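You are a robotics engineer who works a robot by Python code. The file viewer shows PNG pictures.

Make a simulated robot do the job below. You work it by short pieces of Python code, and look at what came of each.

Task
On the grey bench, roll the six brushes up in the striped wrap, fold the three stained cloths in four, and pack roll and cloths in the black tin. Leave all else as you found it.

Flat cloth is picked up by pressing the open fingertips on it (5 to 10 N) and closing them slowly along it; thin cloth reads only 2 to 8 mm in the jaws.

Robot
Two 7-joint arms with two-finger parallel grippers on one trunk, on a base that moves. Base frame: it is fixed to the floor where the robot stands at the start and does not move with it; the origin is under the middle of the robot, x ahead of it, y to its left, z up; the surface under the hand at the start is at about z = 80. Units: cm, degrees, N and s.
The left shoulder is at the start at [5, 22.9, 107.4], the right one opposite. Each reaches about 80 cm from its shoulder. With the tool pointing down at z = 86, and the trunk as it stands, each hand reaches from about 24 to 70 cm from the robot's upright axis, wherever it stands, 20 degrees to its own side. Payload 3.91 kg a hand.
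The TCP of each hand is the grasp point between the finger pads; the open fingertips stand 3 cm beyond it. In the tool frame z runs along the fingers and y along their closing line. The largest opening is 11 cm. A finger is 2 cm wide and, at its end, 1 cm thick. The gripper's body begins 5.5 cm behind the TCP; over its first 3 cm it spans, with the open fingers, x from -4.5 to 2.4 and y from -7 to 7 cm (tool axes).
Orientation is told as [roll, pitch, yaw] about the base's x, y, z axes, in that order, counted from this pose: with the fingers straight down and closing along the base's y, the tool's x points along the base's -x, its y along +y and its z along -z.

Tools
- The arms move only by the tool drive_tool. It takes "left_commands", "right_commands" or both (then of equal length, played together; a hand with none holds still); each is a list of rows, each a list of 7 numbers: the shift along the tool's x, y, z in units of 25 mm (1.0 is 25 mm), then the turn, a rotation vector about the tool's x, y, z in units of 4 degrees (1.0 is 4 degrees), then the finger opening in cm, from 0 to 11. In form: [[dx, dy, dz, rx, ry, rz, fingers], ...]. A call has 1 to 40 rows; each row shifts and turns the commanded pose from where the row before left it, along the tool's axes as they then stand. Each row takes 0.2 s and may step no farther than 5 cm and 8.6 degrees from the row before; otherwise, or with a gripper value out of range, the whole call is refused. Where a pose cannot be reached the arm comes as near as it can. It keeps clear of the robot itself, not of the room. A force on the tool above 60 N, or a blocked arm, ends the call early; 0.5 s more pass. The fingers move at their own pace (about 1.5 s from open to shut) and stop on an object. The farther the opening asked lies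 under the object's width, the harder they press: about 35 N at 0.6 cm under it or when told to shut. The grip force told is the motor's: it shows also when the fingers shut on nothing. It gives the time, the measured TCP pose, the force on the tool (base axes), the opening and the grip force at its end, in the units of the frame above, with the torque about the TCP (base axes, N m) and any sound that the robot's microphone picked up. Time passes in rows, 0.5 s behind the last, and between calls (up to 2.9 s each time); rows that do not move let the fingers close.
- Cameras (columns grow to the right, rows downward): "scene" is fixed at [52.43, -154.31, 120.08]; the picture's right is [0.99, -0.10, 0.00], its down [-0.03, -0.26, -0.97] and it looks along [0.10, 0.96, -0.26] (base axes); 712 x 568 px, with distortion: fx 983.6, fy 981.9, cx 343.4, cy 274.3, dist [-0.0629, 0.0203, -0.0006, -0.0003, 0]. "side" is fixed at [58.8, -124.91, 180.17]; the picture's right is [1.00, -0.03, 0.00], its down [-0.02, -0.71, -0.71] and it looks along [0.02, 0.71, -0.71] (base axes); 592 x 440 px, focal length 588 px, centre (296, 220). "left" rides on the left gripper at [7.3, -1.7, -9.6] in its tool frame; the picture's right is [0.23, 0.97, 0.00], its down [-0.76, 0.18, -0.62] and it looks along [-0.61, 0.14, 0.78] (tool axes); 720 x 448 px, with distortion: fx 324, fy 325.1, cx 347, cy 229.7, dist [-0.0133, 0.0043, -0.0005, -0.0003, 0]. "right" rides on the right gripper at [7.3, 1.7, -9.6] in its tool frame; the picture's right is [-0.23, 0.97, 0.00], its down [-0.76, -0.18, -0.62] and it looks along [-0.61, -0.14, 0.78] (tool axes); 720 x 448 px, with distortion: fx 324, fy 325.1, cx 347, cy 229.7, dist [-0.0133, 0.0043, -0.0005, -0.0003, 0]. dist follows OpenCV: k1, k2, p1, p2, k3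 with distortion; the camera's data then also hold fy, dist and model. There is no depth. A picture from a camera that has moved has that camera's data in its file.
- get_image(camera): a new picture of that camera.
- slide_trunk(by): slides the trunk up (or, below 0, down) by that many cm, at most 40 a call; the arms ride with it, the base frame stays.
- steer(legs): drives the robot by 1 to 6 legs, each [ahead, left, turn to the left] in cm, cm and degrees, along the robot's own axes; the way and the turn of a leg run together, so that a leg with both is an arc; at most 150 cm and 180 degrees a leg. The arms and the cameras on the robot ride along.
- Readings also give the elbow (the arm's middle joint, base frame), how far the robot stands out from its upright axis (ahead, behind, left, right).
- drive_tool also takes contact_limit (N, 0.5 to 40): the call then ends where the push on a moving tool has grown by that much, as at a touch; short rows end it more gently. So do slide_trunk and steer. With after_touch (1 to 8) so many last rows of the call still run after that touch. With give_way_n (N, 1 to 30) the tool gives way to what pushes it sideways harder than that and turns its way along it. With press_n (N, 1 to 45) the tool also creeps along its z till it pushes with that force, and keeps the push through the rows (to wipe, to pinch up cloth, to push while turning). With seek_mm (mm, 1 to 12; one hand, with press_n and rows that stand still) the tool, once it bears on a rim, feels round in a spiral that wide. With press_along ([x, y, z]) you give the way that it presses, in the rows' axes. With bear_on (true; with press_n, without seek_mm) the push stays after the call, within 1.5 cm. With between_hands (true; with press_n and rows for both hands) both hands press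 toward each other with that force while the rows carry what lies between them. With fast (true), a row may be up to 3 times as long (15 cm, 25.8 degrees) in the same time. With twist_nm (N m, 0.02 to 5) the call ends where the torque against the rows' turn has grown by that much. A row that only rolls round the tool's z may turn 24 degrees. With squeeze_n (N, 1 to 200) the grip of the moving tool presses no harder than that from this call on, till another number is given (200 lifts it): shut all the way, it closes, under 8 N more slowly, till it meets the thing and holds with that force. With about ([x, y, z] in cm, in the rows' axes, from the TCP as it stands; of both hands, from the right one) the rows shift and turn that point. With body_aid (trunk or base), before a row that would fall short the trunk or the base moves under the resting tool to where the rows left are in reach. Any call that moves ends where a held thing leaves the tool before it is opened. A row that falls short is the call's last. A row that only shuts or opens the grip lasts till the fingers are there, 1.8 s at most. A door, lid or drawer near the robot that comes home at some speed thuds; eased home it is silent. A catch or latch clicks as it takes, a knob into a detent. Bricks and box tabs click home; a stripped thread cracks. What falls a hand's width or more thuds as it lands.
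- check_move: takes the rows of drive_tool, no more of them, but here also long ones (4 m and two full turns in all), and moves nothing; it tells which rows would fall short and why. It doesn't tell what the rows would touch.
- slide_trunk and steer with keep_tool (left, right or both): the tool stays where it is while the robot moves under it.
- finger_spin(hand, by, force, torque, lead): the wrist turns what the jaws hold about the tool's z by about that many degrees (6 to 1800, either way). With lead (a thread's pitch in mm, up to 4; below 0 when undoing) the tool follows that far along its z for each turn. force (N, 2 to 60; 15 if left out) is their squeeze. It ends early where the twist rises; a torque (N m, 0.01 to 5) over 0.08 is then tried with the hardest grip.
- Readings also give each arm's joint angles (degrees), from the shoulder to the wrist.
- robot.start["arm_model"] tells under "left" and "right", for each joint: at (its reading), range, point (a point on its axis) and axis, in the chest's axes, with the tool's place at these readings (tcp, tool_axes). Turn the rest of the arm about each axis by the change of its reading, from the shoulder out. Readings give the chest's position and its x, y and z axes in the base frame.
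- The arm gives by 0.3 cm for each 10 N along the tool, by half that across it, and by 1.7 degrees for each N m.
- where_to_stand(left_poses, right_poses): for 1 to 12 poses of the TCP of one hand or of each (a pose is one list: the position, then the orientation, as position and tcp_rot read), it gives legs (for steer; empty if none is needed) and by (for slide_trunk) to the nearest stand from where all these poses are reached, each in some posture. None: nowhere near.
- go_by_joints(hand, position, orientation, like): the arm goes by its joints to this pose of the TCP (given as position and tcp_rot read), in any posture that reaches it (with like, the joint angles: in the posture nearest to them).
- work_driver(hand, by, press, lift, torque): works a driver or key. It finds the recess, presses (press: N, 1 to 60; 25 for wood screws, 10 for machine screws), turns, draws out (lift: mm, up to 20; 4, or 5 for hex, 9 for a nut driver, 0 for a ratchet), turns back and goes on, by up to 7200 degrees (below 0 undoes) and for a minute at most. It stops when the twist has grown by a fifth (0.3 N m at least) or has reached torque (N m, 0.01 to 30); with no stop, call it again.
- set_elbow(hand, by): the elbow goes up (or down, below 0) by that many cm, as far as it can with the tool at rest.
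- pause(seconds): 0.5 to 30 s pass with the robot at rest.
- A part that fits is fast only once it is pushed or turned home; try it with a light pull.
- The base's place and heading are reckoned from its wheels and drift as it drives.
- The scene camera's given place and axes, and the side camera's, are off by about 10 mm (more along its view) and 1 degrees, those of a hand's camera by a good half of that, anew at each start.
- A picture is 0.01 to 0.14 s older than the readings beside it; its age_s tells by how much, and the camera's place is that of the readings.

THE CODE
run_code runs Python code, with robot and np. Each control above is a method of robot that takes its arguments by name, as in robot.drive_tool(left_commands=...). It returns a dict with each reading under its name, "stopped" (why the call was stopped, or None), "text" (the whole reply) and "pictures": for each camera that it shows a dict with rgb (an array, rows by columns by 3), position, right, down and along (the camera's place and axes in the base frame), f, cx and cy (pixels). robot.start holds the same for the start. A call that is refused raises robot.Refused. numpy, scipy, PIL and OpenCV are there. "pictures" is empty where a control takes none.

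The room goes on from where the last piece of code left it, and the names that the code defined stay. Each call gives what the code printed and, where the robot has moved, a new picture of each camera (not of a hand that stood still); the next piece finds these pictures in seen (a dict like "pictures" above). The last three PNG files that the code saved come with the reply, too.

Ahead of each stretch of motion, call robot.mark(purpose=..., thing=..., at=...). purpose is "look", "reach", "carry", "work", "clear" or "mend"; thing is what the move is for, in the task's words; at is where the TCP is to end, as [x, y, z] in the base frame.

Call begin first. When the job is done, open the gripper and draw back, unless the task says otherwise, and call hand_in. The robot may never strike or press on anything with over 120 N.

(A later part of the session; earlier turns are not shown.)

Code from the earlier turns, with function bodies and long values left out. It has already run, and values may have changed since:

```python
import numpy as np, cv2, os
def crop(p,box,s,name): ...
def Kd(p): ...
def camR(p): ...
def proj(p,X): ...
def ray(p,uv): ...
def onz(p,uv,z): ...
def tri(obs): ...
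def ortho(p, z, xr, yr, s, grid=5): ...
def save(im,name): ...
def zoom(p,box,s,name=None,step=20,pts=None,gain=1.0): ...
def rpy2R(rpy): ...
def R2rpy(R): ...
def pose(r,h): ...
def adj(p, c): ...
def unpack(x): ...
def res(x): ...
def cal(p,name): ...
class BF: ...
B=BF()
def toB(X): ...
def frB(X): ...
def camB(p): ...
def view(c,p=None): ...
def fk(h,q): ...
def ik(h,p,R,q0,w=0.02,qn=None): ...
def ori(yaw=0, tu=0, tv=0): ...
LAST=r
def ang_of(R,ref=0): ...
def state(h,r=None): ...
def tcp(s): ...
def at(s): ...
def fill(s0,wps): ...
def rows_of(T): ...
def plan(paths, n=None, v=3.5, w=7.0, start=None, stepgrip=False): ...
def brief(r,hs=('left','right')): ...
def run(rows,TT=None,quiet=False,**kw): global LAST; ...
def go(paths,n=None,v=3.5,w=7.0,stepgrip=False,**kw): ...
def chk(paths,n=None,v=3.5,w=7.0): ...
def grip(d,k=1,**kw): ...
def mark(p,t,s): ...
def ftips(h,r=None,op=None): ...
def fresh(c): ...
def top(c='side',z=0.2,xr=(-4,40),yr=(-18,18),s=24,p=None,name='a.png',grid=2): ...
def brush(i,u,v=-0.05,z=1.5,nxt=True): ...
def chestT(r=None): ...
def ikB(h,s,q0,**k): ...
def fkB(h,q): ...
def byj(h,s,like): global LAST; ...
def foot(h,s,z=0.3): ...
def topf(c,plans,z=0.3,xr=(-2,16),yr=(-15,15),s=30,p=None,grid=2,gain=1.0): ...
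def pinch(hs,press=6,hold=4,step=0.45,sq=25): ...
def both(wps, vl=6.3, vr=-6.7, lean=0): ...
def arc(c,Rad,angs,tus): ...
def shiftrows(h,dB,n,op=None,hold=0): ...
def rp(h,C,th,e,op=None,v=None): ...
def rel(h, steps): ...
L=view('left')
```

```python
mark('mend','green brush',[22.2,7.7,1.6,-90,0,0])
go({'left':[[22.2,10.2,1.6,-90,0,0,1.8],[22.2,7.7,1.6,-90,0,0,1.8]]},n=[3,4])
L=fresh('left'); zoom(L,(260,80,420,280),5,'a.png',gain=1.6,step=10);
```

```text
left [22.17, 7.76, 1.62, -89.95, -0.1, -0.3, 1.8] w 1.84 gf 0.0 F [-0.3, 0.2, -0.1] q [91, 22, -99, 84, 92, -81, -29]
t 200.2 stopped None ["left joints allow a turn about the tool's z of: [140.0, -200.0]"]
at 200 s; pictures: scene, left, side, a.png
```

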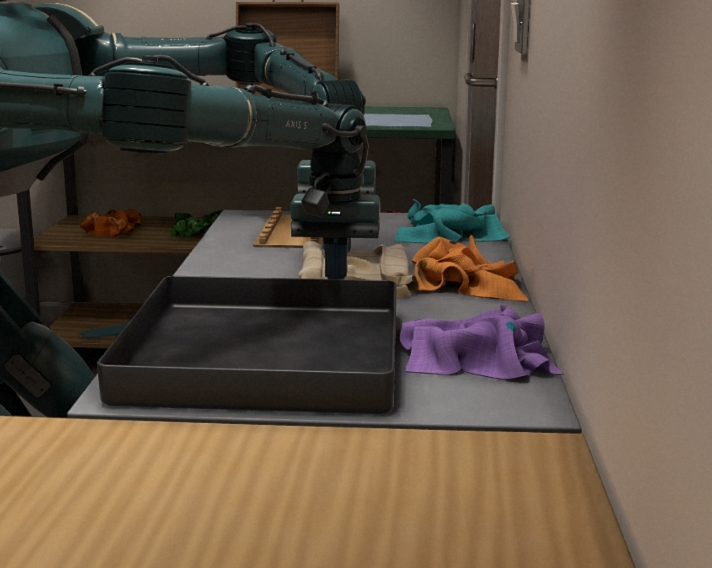

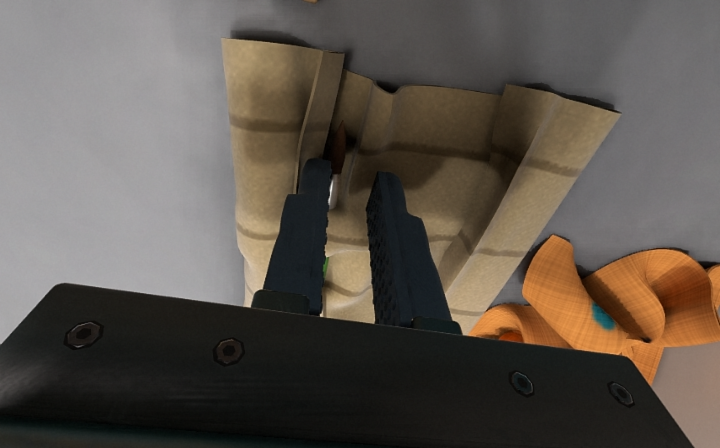

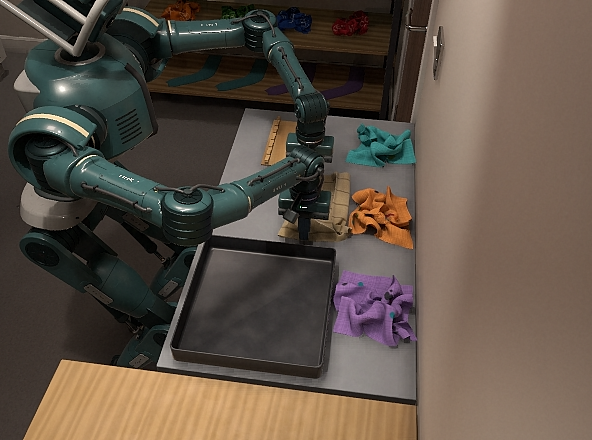

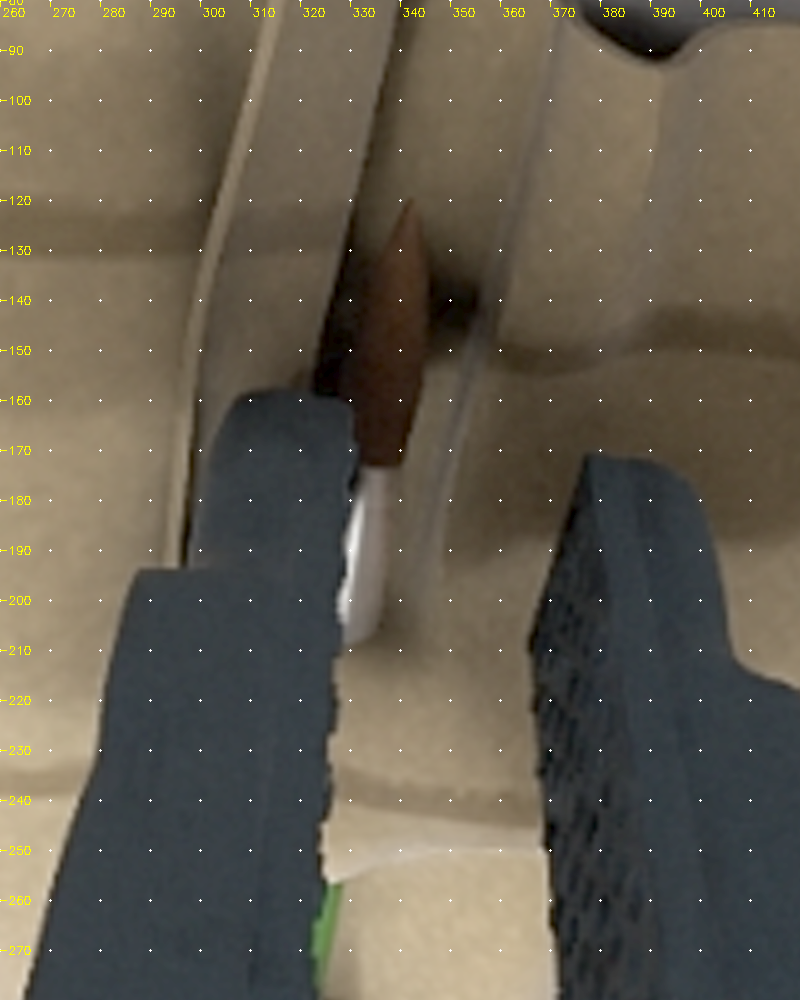

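```python
go({'left':[[22.5,7.7,1.9,-90,15,0,1.4],[22.5,7.7,1.3,-90,15,0,1.4]]},n=[4,3],contact_limit=3)
go({'left':[[21.45,7.7,0.95,-90,8,0,1.4],[21.45,7.7,0.5,-90,0,0,1.4]]},n=[5,4],contact_limit=4)
L=fresh('left'); zoom(L,(260,80,420,280),5,'a.png',gain=1.6,step=10);
```

```text
left [22.5, 7.73, 1.34, -89.98, 14.9, 0.11, 1.4] w 1.54 gf 0.1 F [-0.4, 0.0, 0.2] q [93, 26, -104, 97, 77, -73, -15]
t 202.2 stopped None ["left joints allow a turn about the tool's z of: [150.0, -190.0]"]
left [21.45, 7.61, 0.52, -90.05, 0.1, 0.1, 1.4] w 1.24 gf 0.0 F [-0.3, 0.1, 0.4] q [90, 22, -101, 85, 91, -80, -27]
t 204.4 stopped None ["left joints allow a turn about the tool's z of: [140.0, -200.0]"]
at 205 s; pictures: scene, left, side, a.png
```

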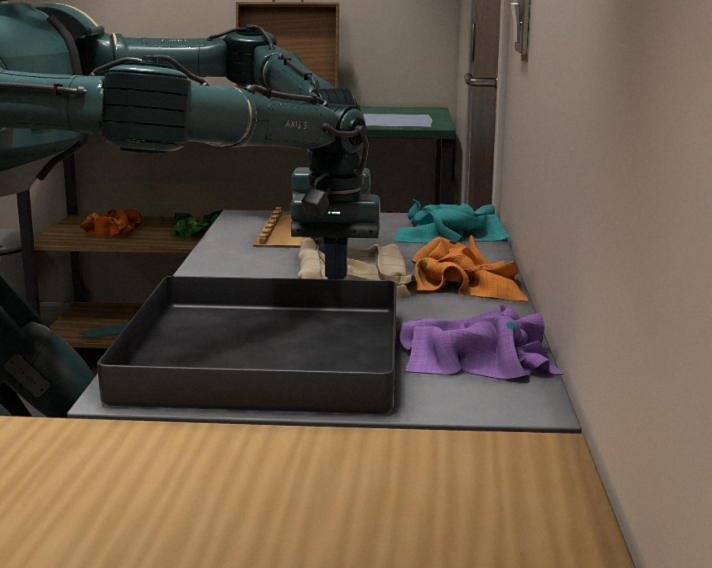

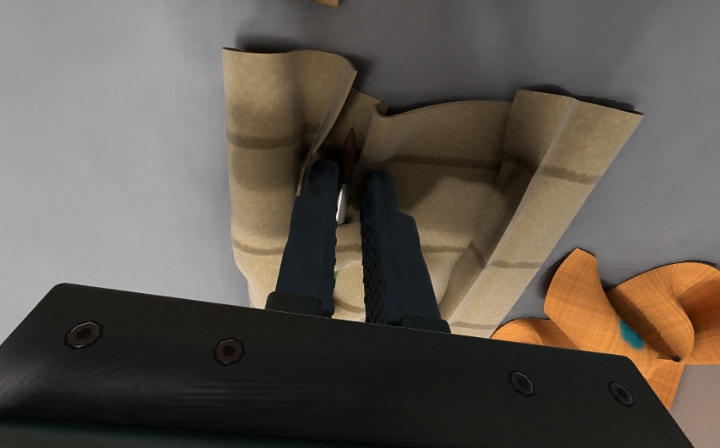

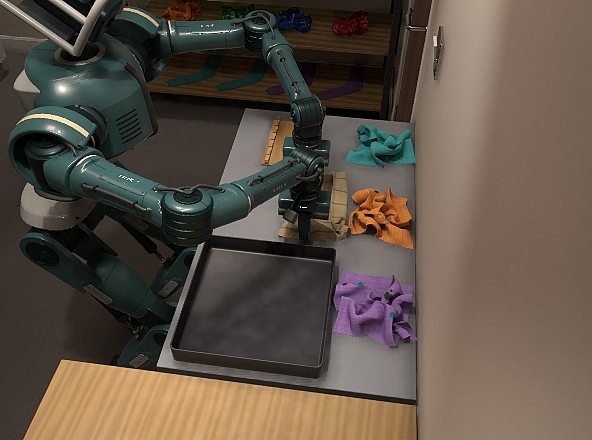

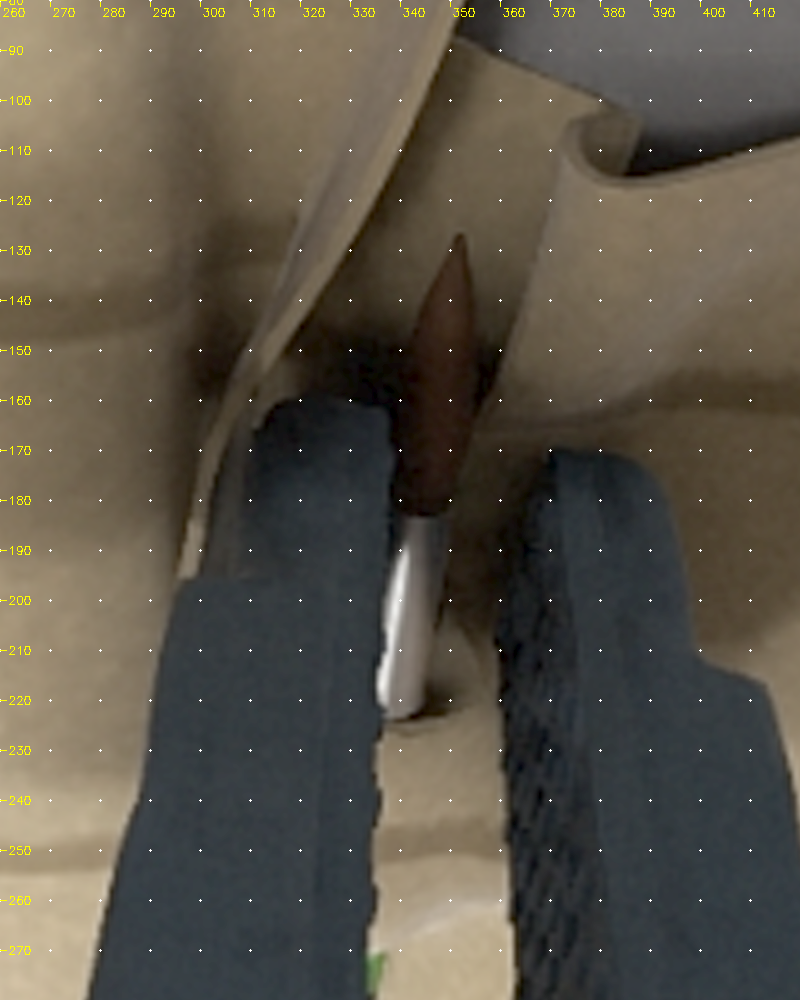

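```python
r=grip({'left':0},squeeze_n=20)
assert 0.45<r['left_grip_width']<1.0
mark('mend','green brush',[21.7,10.5,1.0,-90,0,0])
go({'left':[[21.5,7.8,0.95,-90,0,0],[21.7,10.8,1.0,-90,0,0]]},n=[3,7],contact_limit=6)
zoom(fresh('left'),(240,60,440,320),3.5,'a.png',gain=1.5);
print((np.array(LAST['right_ft_force'])@B.R).round(1))
```

```text
left [21.46, 7.63, 0.47, -90.05, 0.3, 0.1, 0.0] w 0.51 gf 27.4 F [-0.8, 0.1, 1.3] q [90, 22, -101, 85, 91, -80, -27]
t 208.5 stopped None ["left joints allow a turn about the tool's z of: [140.0, -200.0]"]
left [21.72, 10.83, 0.96, -89.95, -0.1, -0.0, 0.0] w 0.54 gf 21.3 F [-0.5, -1.6, -0.2] q [92, 27, -102, 87, 92, -80, -30]
t 211.0 stopped None ["left joints allow a turn about the tool's z of: [140.0, -200.0]"]
[0.5 2.3 8.6]
at 211 s; pictures: scene, left, side, a.png
```

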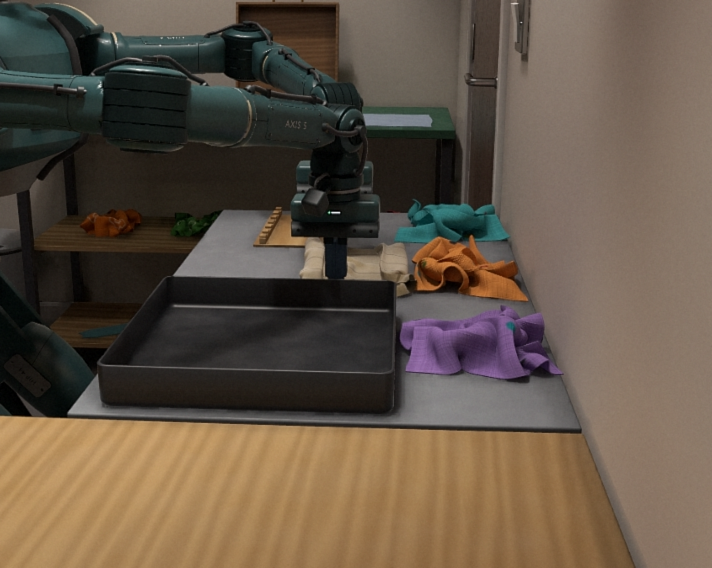

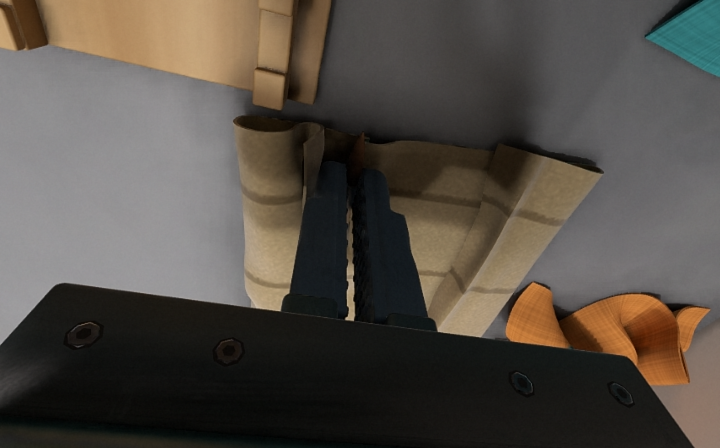

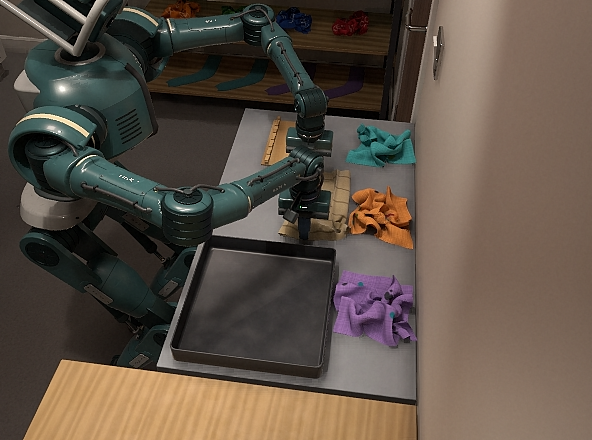

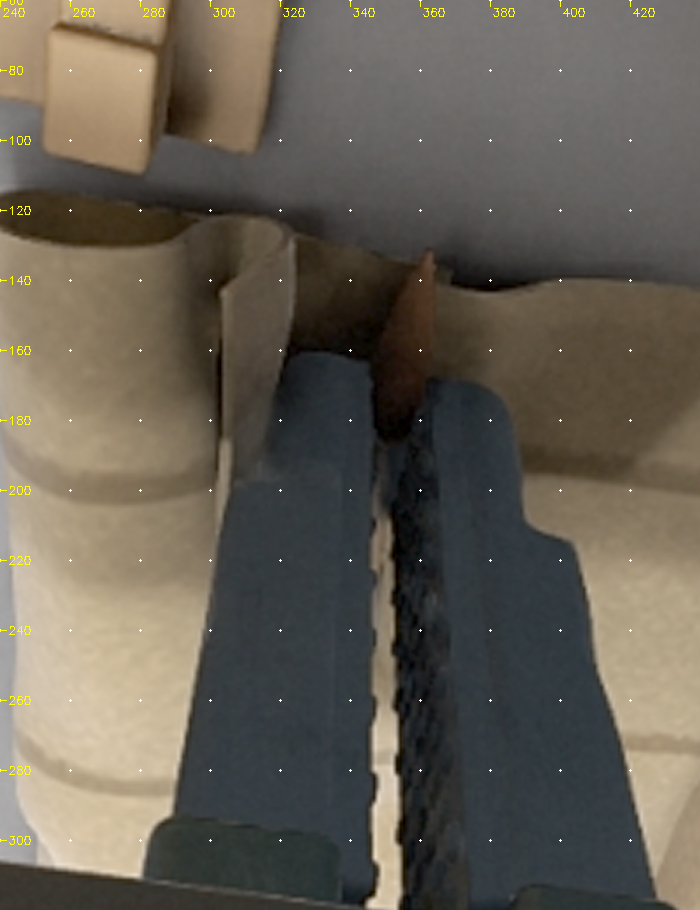

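```python
mark('mend','green brush',[22,25.5,1.1,-90,0,0])
go({'left':[[22.0,25.3,1.1,-90,0,0]]},n=[30],contact_limit=6)
print((np.array(LAST['right_ft_force'])@B.R).round(1))
zoom(fresh('scene'),(290,200,420,290),7,'a.png',gain=1.3);
```

```text
left [21.96, 25.29, 1.14, -89.95, -0.0, 0.0, 0.0] w 0.54 gf 21.7 F [-0.4, -0.2, -0.2] q [92, 47, -102, 91, 91, -80, -46]
t 218.3 stopped None ["left joints allow a turn about the tool's z of: [120.0, -220.0]"]
[0.1 1.9 7.5]
at 218 s; pictures: scene, left, side, a.png
```

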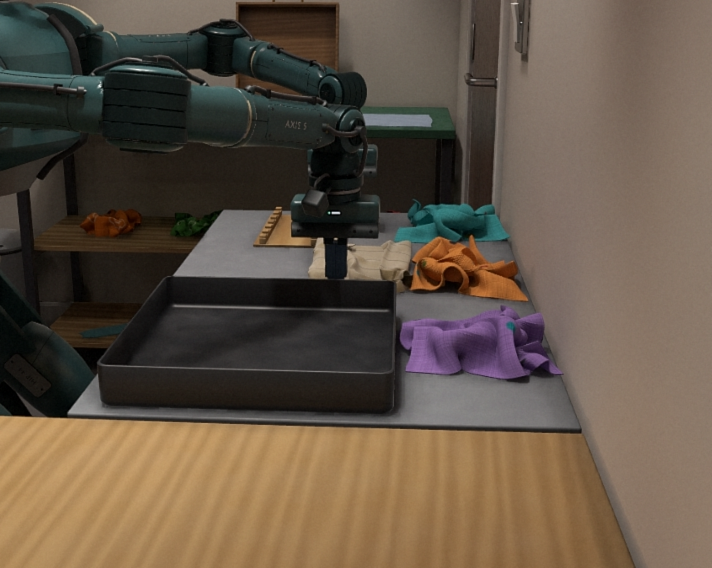

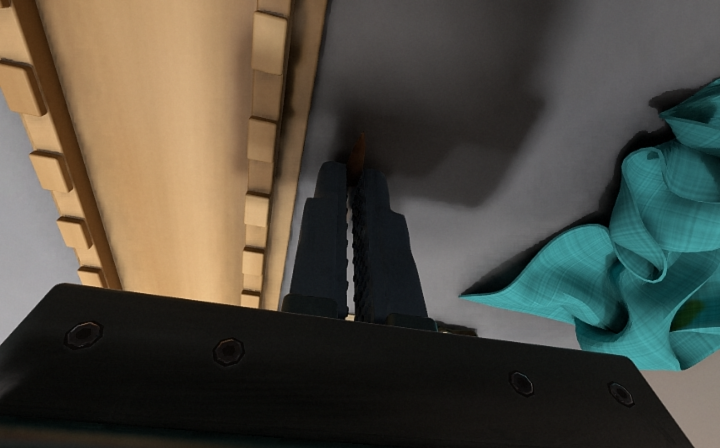

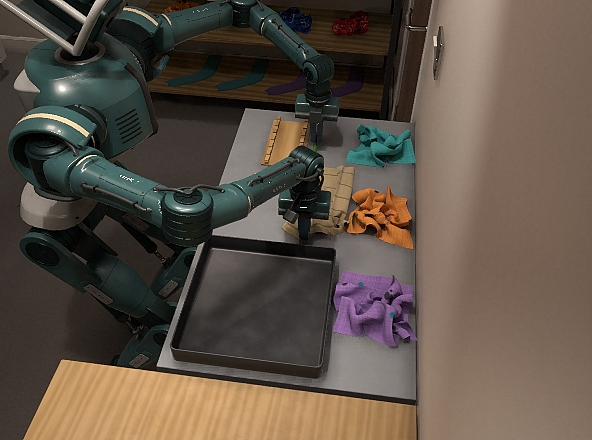

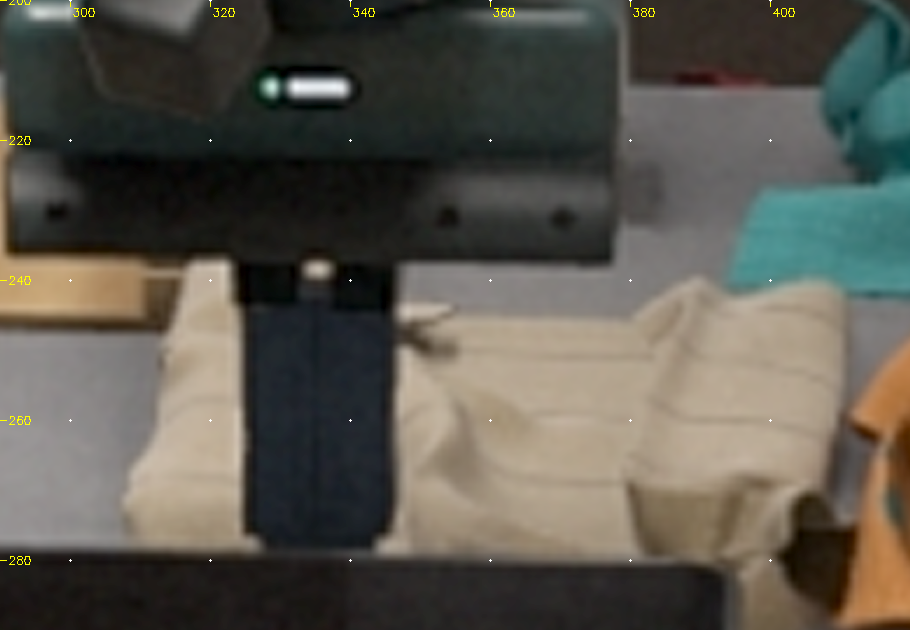

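```python
mark('mend','striped wrap',[15,-5,6,90,0,0])
go({'right':[[23.0,-9.8,3.5,90,0,0,0.6],[14,-5,6.5,90,0,0,2.4]]},n=[3,6])
kw=dict(z=0.8,xr=(12,36),yr=(-15,17),s=22)
save(np.hstack([topf(c,[],p=fresh(c),gain=1.2,**kw) for c in('right','side')]),'a.png')
zoom(fresh('scene'),(290,215,420,295),7,'b.png',gain=1.2);
```

```text
right [13.91, -5.19, 6.13, 90.15, 0.0, -0.3, 2.4] w 2.4 gf 0.0 F [0.4, 0.1, 0.0] q [96, 24, -97, 103, 94, -85, -12]
t 220.6 stopped None ["right joints allow a turn about the tool's z of: [180.0, -160.0]"]
at 221 s; pictures: scene, right, side, a.png, b.png
```

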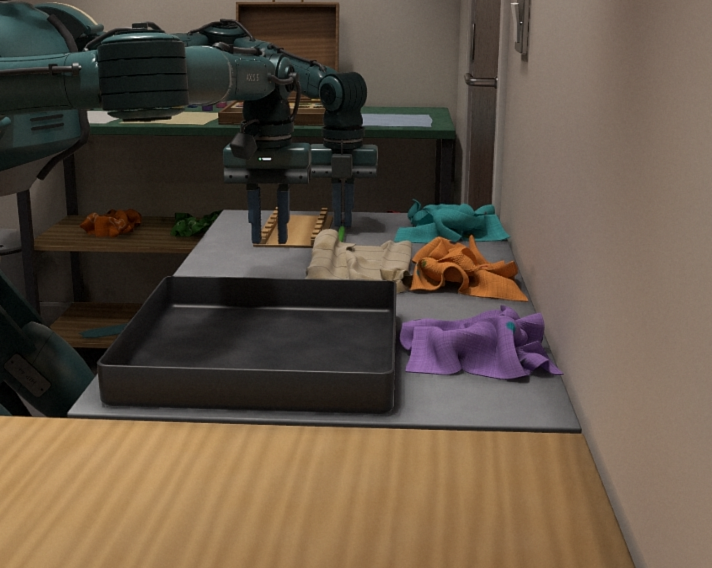

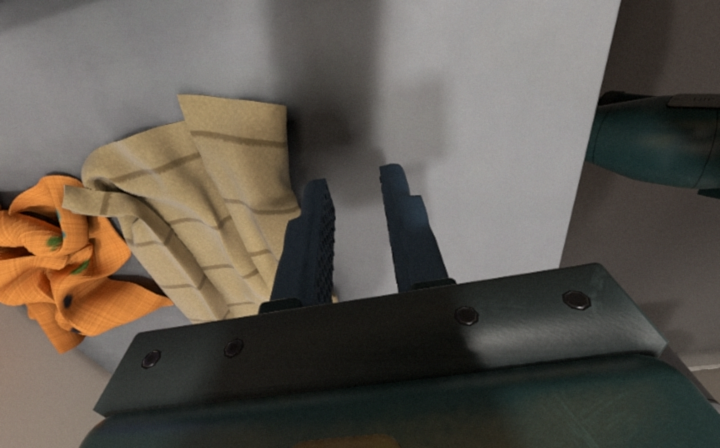

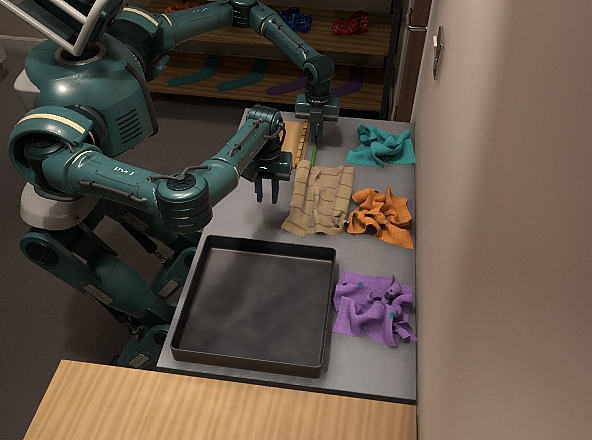

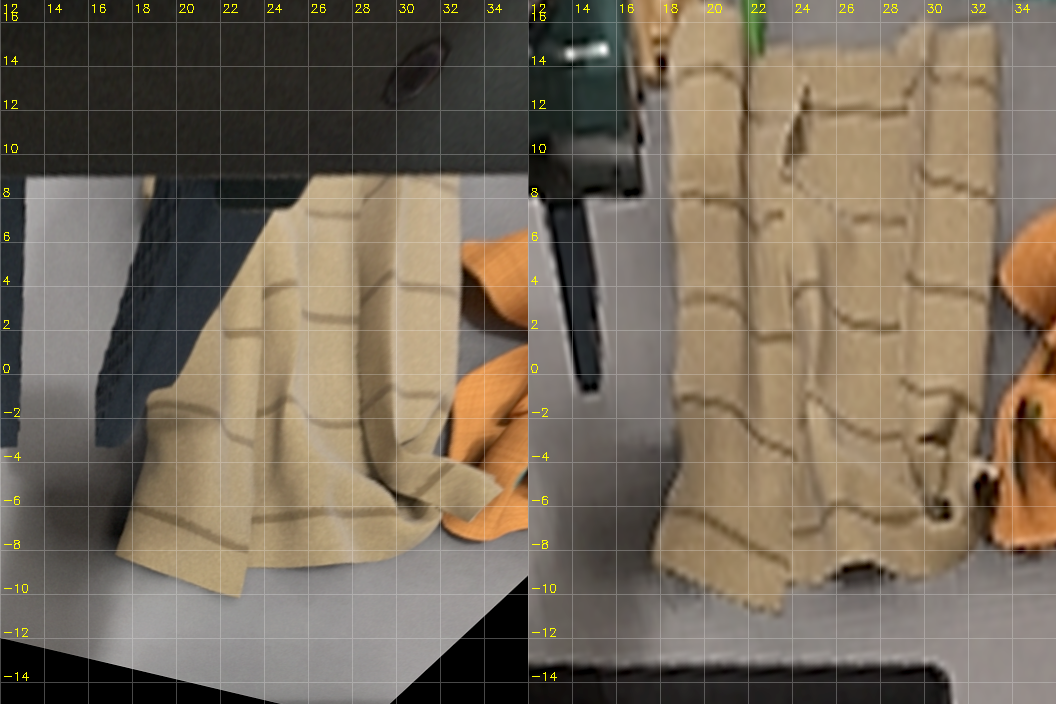

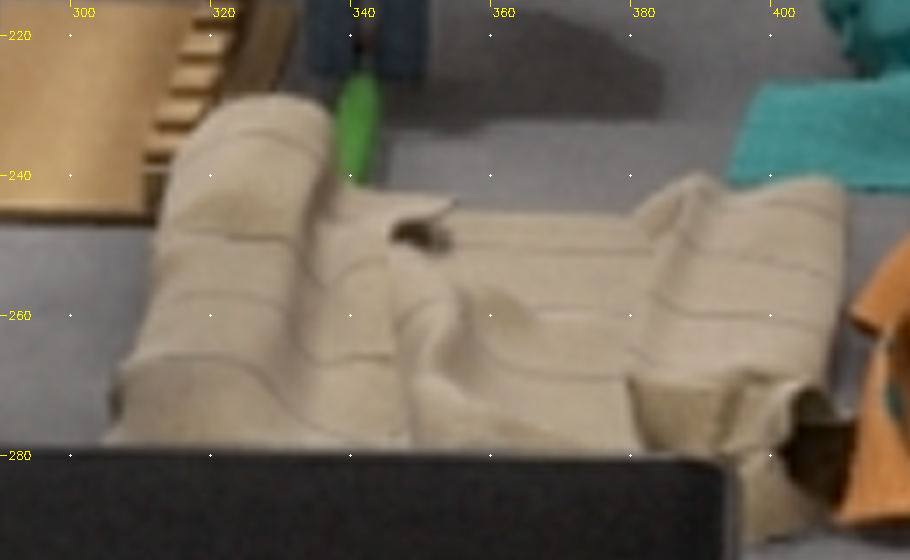

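```python
mark('look','striped wrap',[11,-3,3.5,90,10,0])
go({'right':[[11,-3,3.5,90,10,0,0]]},n=[5])
zoom(fresh('right'),(120,40,360,320),3.5,'a.png',gain=1.5);
```

```text
right [11.0, -3.01, 3.49, 90.13, 9.7, 0.12, 0.0] w 0.0 gf 19.9 F [0.4, 0.2, 0.1] q [97, 22, -102, 114, 82, -79, 3]
t 222.0 stopped None ["right joints allow a turn about the tool's z of: [170.0, -170.0]"]
at 222 s; pictures: scene, right, side, a.png
```

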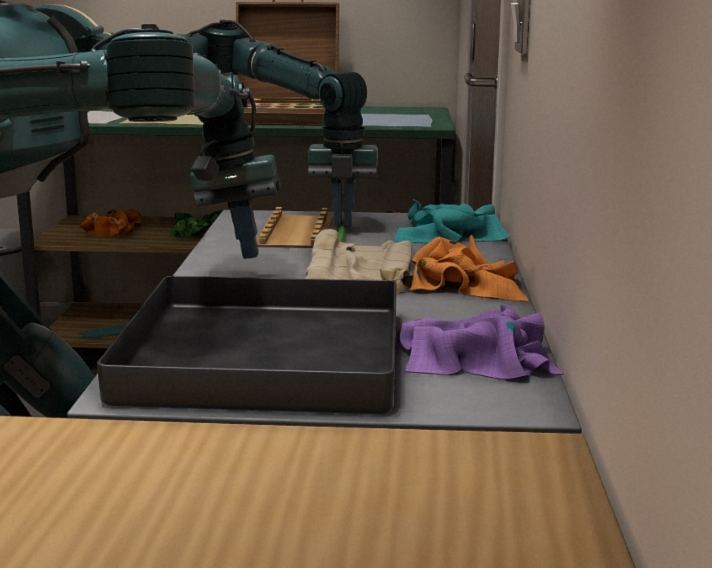

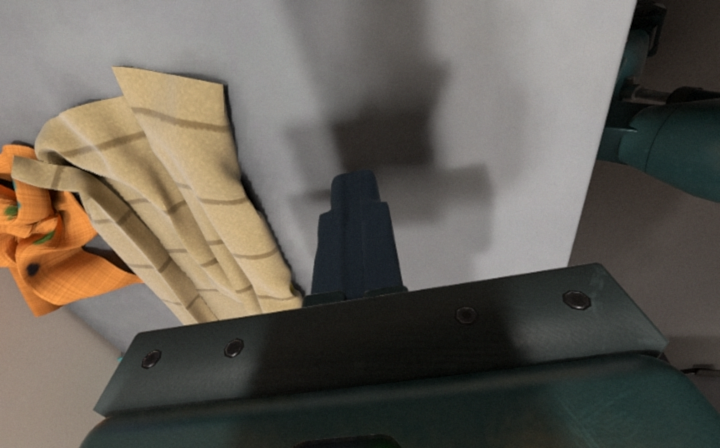

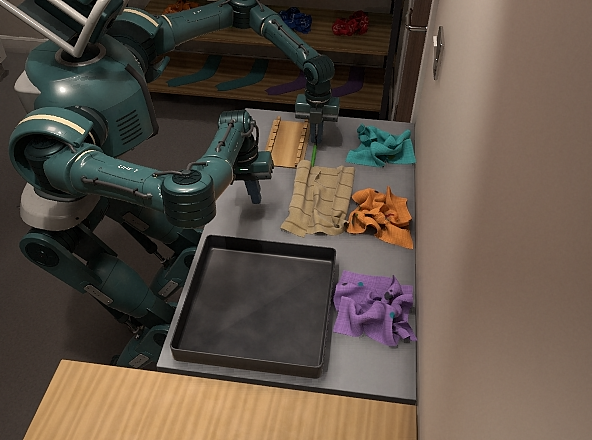

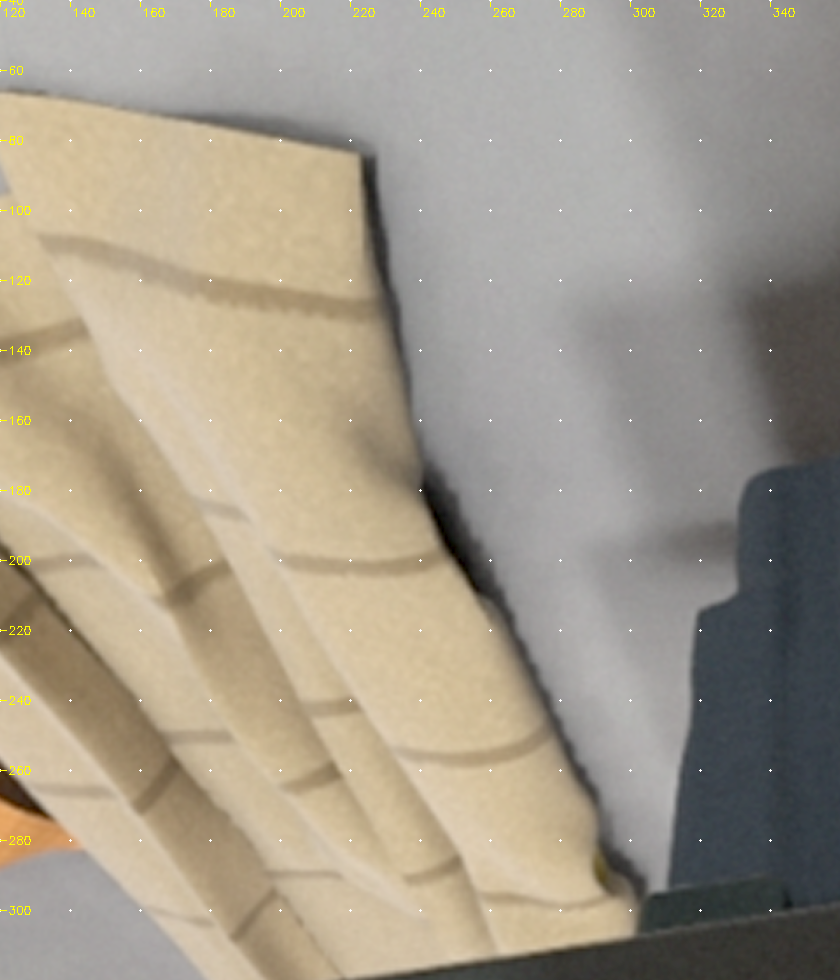

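```python
Sc=view('scene'); Sd=view('side')
zoom(Sd,(295,130,335,190),14,'a.png',step=10,gain=1.3,pts=[[22,v,1.2] for v in(24,20,16,12,9)])
zoom(Sc,(320,215,365,260),18,'b.png',step=10,gain=1.3,pts=[[22,v,1.2] for v in(24,20,16,12,9)]);
```

```text
at 222 s; pictures: a.png, b.png
```

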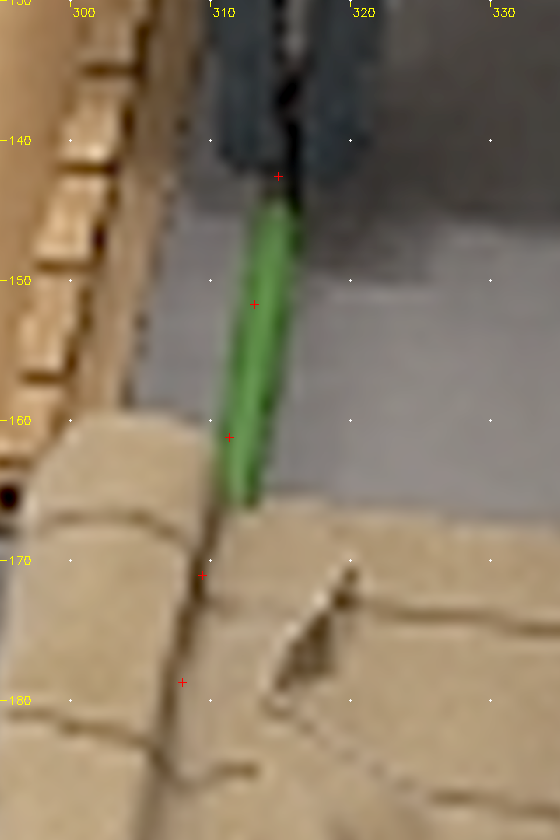

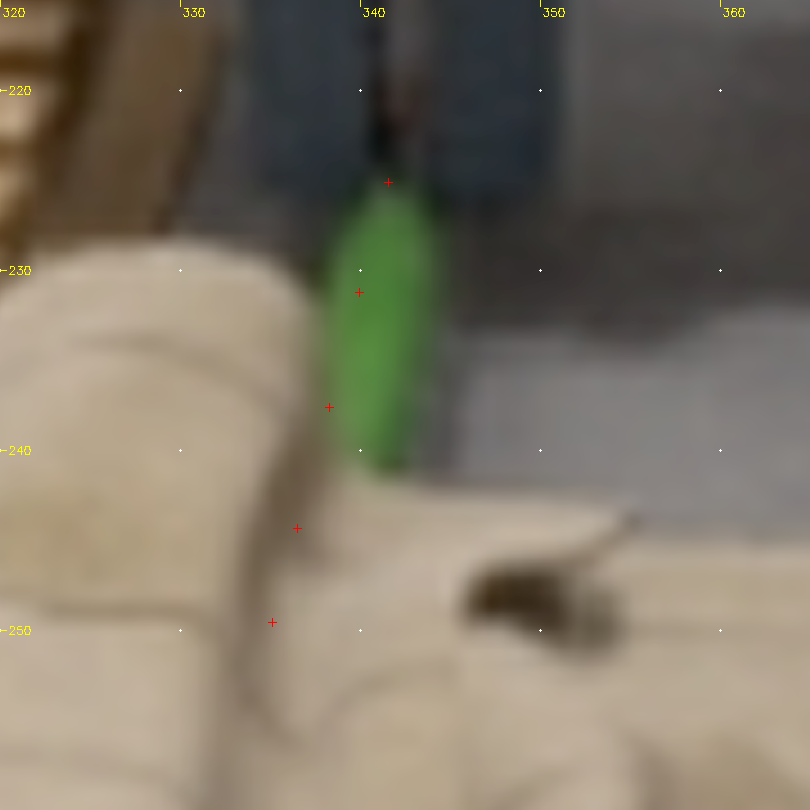

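```python
mark('mend','striped wrap',[11,16.4,4.2,-90,0,0])
go({'left':[[22.2,16.4,1.15,-90,0,0]],'right':[[12,-11,7,90,0,0,2.4]]},n=[14])
zoom(fresh('side'),(260,140,370,250),6,'b.png',gain=1.3);
go({'left':[[22.3,16.4,3.6,-90,0,0],[19.5,16.4,5.2,-90,0,0],[10.5,16.4,4.2,-90,0,0]]},n=[5,4,10])
kw=dict(z=0.8,xr=(8,36),yr=(-15,19),s=20)
save(np.hstack([topf(c,[],p=fresh(c),gain=1.2,**kw) for c in('left','right','side')]),'a.png')
```

```text
left [22.25, 16.49, 1.09, -89.95, -0.1, 0.1, 0.0] w 0.54 gf 21.1 F [-0.6, 0.1, -0.3] q [91, 35, -100, 89, 91, -80, -36]
right [12.03, -10.96, 7.06, 89.95, -0.1, -0.1, 2.4] w 2.51 gf 0.1 F [0.2, 0.2, -0.1] q [98, 36, -98, 113, 95, -85, -14]
t 225.3 stopped None ["left joints allow a turn about the tool's z of: [130.0, -210.0]", "right joints allow a turn about the tool's z of: [200.0, -150.0]"]
left [10.49, 16.33, 4.23, -89.95, 0.0, -0.3, 0.0] w 0.54 gf 21.5 F [-0.4, 0.0, -0.2] q [97, 47, -101, 119, 91, -82, -18]
t 229.4 stopped None ["left joints allow a turn about the tool's z of: [150.0, -190.0]"]
at 229 s; pictures: scene, right, left, side, b.png, a.png
```

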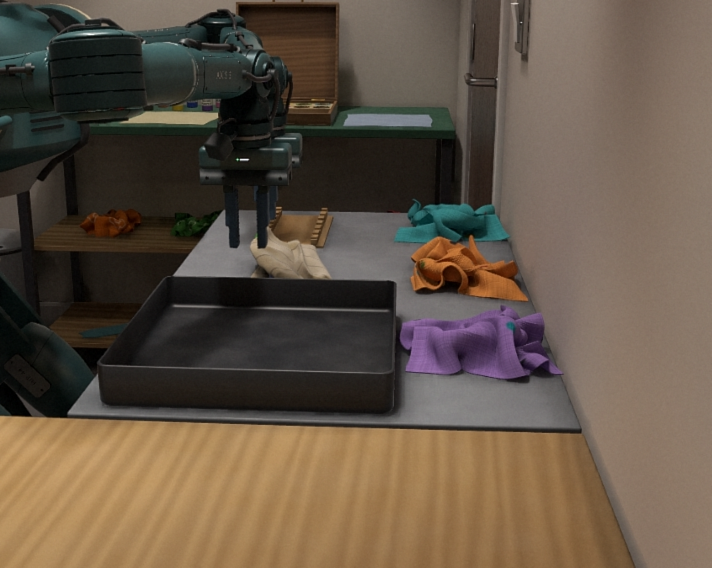

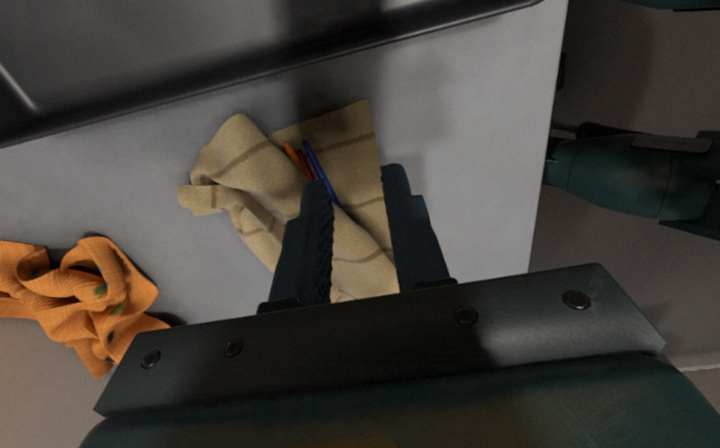

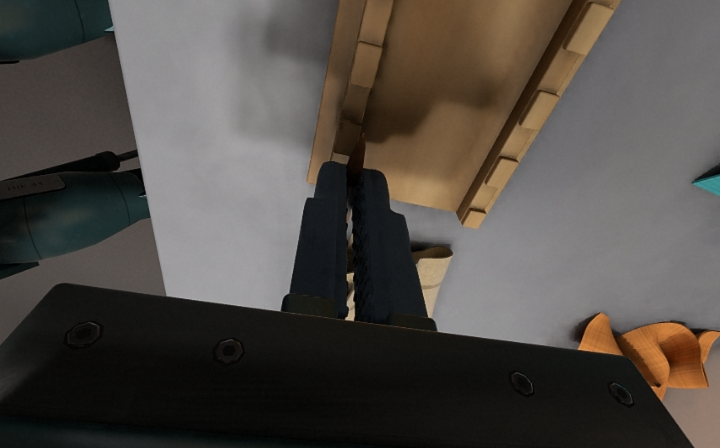

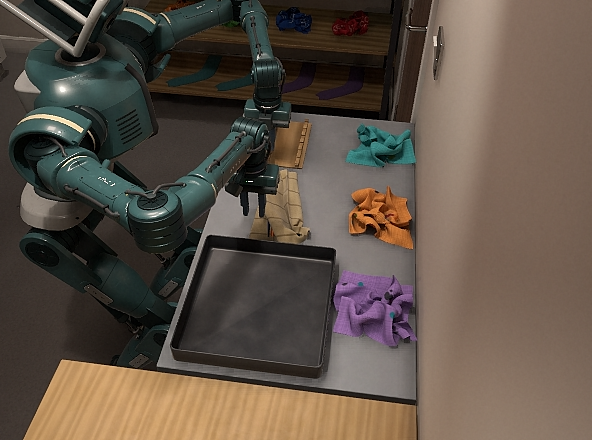

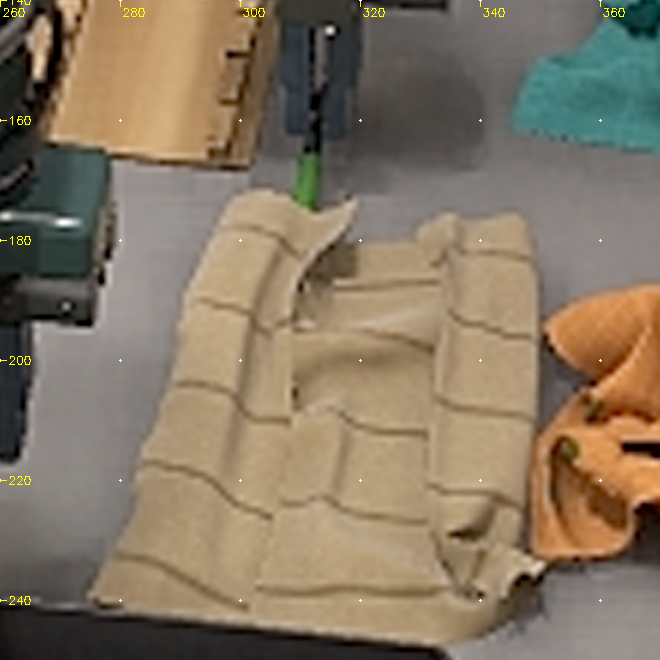

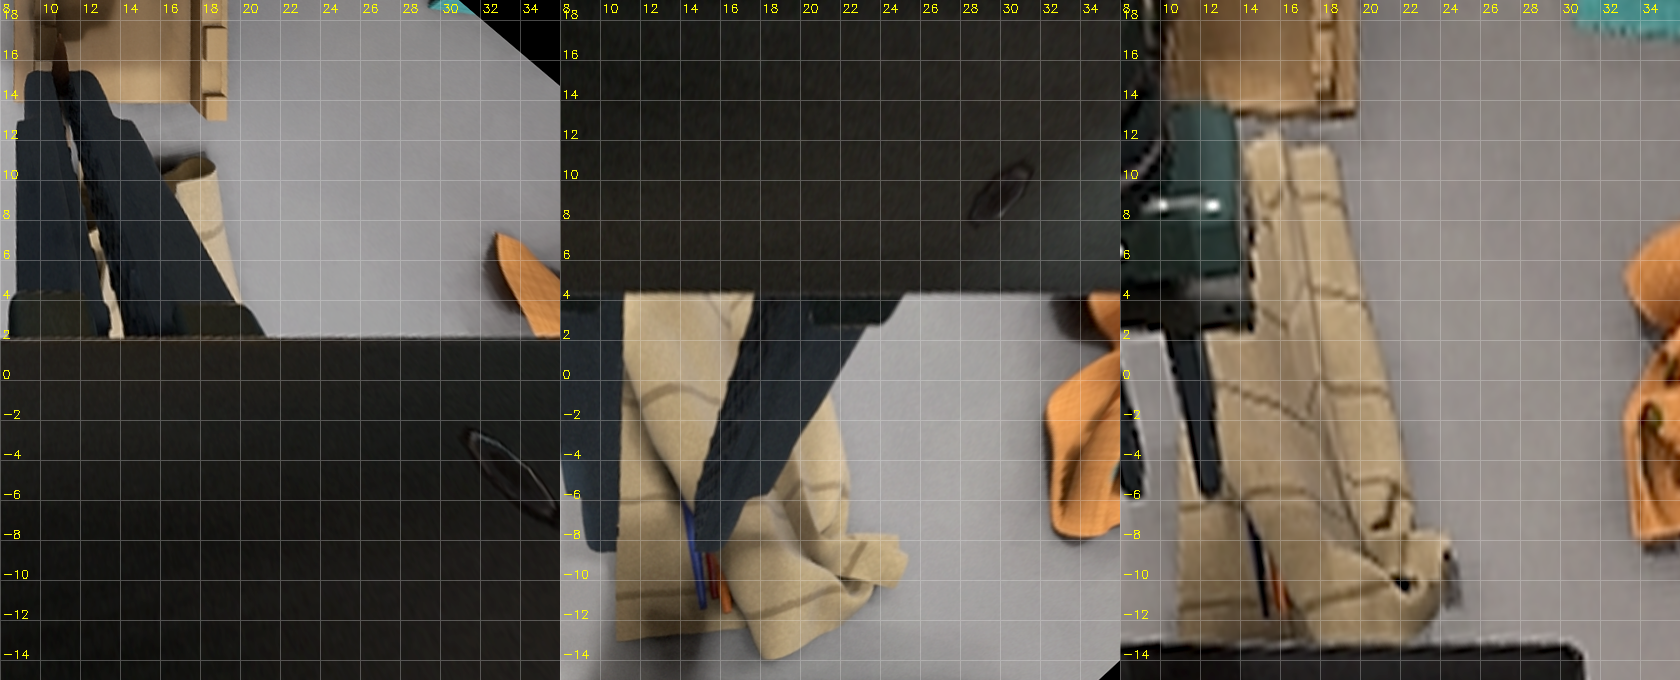

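```python
zoom(view('scene'),(235,210,345,290),9,'a.png',step=10,gain=1.2);
zoom(view('right'),(170,80,420,310),4,'b.png',gain=1.4);
```

```text
at 229 s; pictures: a.png, b.png
```

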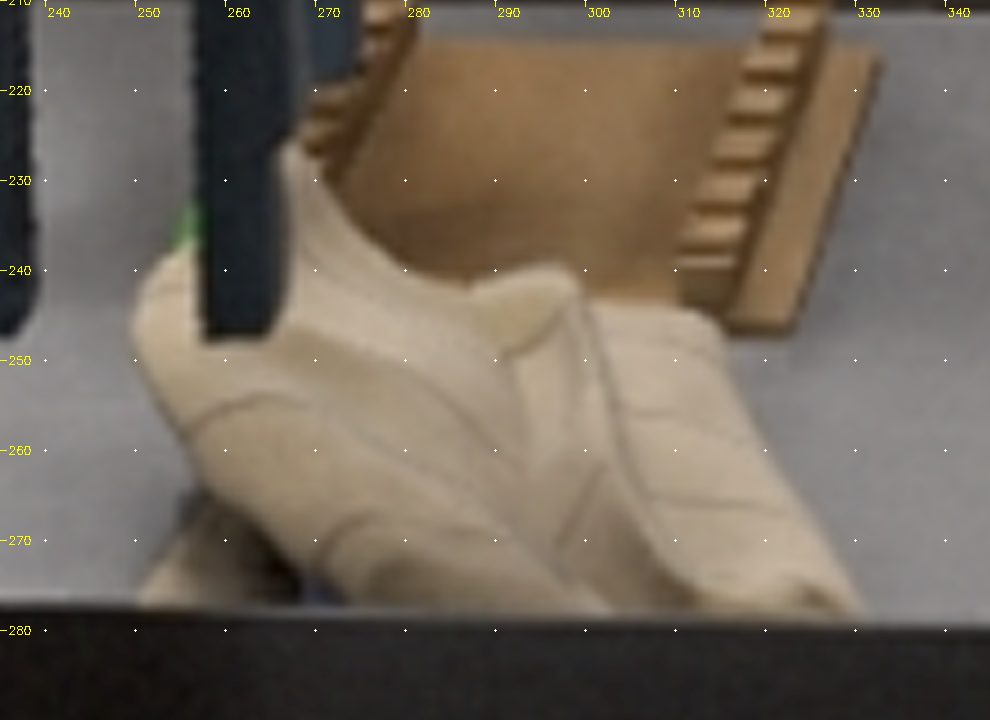

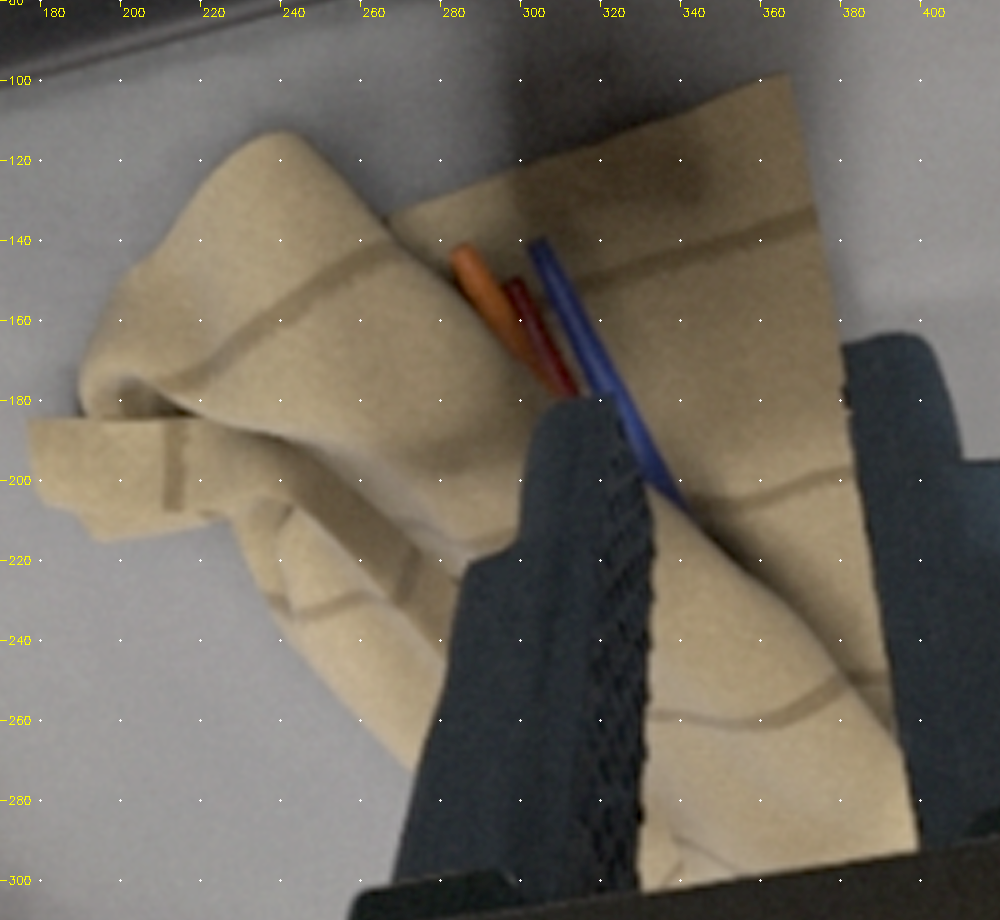

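```python
mark('mend','green brush',[22,16.4,1.3,-90,0,0])
go({'left':[[16,16.4,4.8,-90,0,0],[21.5,16.4,4.0,-90,0,0],[22.3,16.4,1.3,-90,0,0]],'right':[[14,-10,7,90,0,0,1.5],[18,-8,6.5,90,0,0,0.6],[21,-6,5.5,90,0,0,0]]},n=[5,5,4])
kw=dict(z=0.8,xr=(8,32),yr=(-16,18),s=20)
save(np.hstack([topf(c,[],p=fresh(c),gain=1.2,**kw) for c in('left','right','side')]),'a.png')
```

```text
left [22.37, 16.42, 1.34, -90.05, 0.2, 0.1, 0.0] w 0.54 gf 21.7 F [-0.3, 0.1, 0.2] q [92, 35, -101, 89, 91, -80, -36]
right [21.0, -5.98, 5.51, 89.95, -0.0, -0.1, 0.0] w 0.0 gf 20.1 F [0.1, 0.1, -0.1] q [95, 21, -98, 86, 95, -84, -25]
t 233.0 stopped None ["left joints allow a turn about the tool's z of: [130.0, -210.0]", "right joints allow a turn about the tool's z of: [200.0, -140.0]"]
at 233 s; pictures: scene, right, left, side, a.png
```

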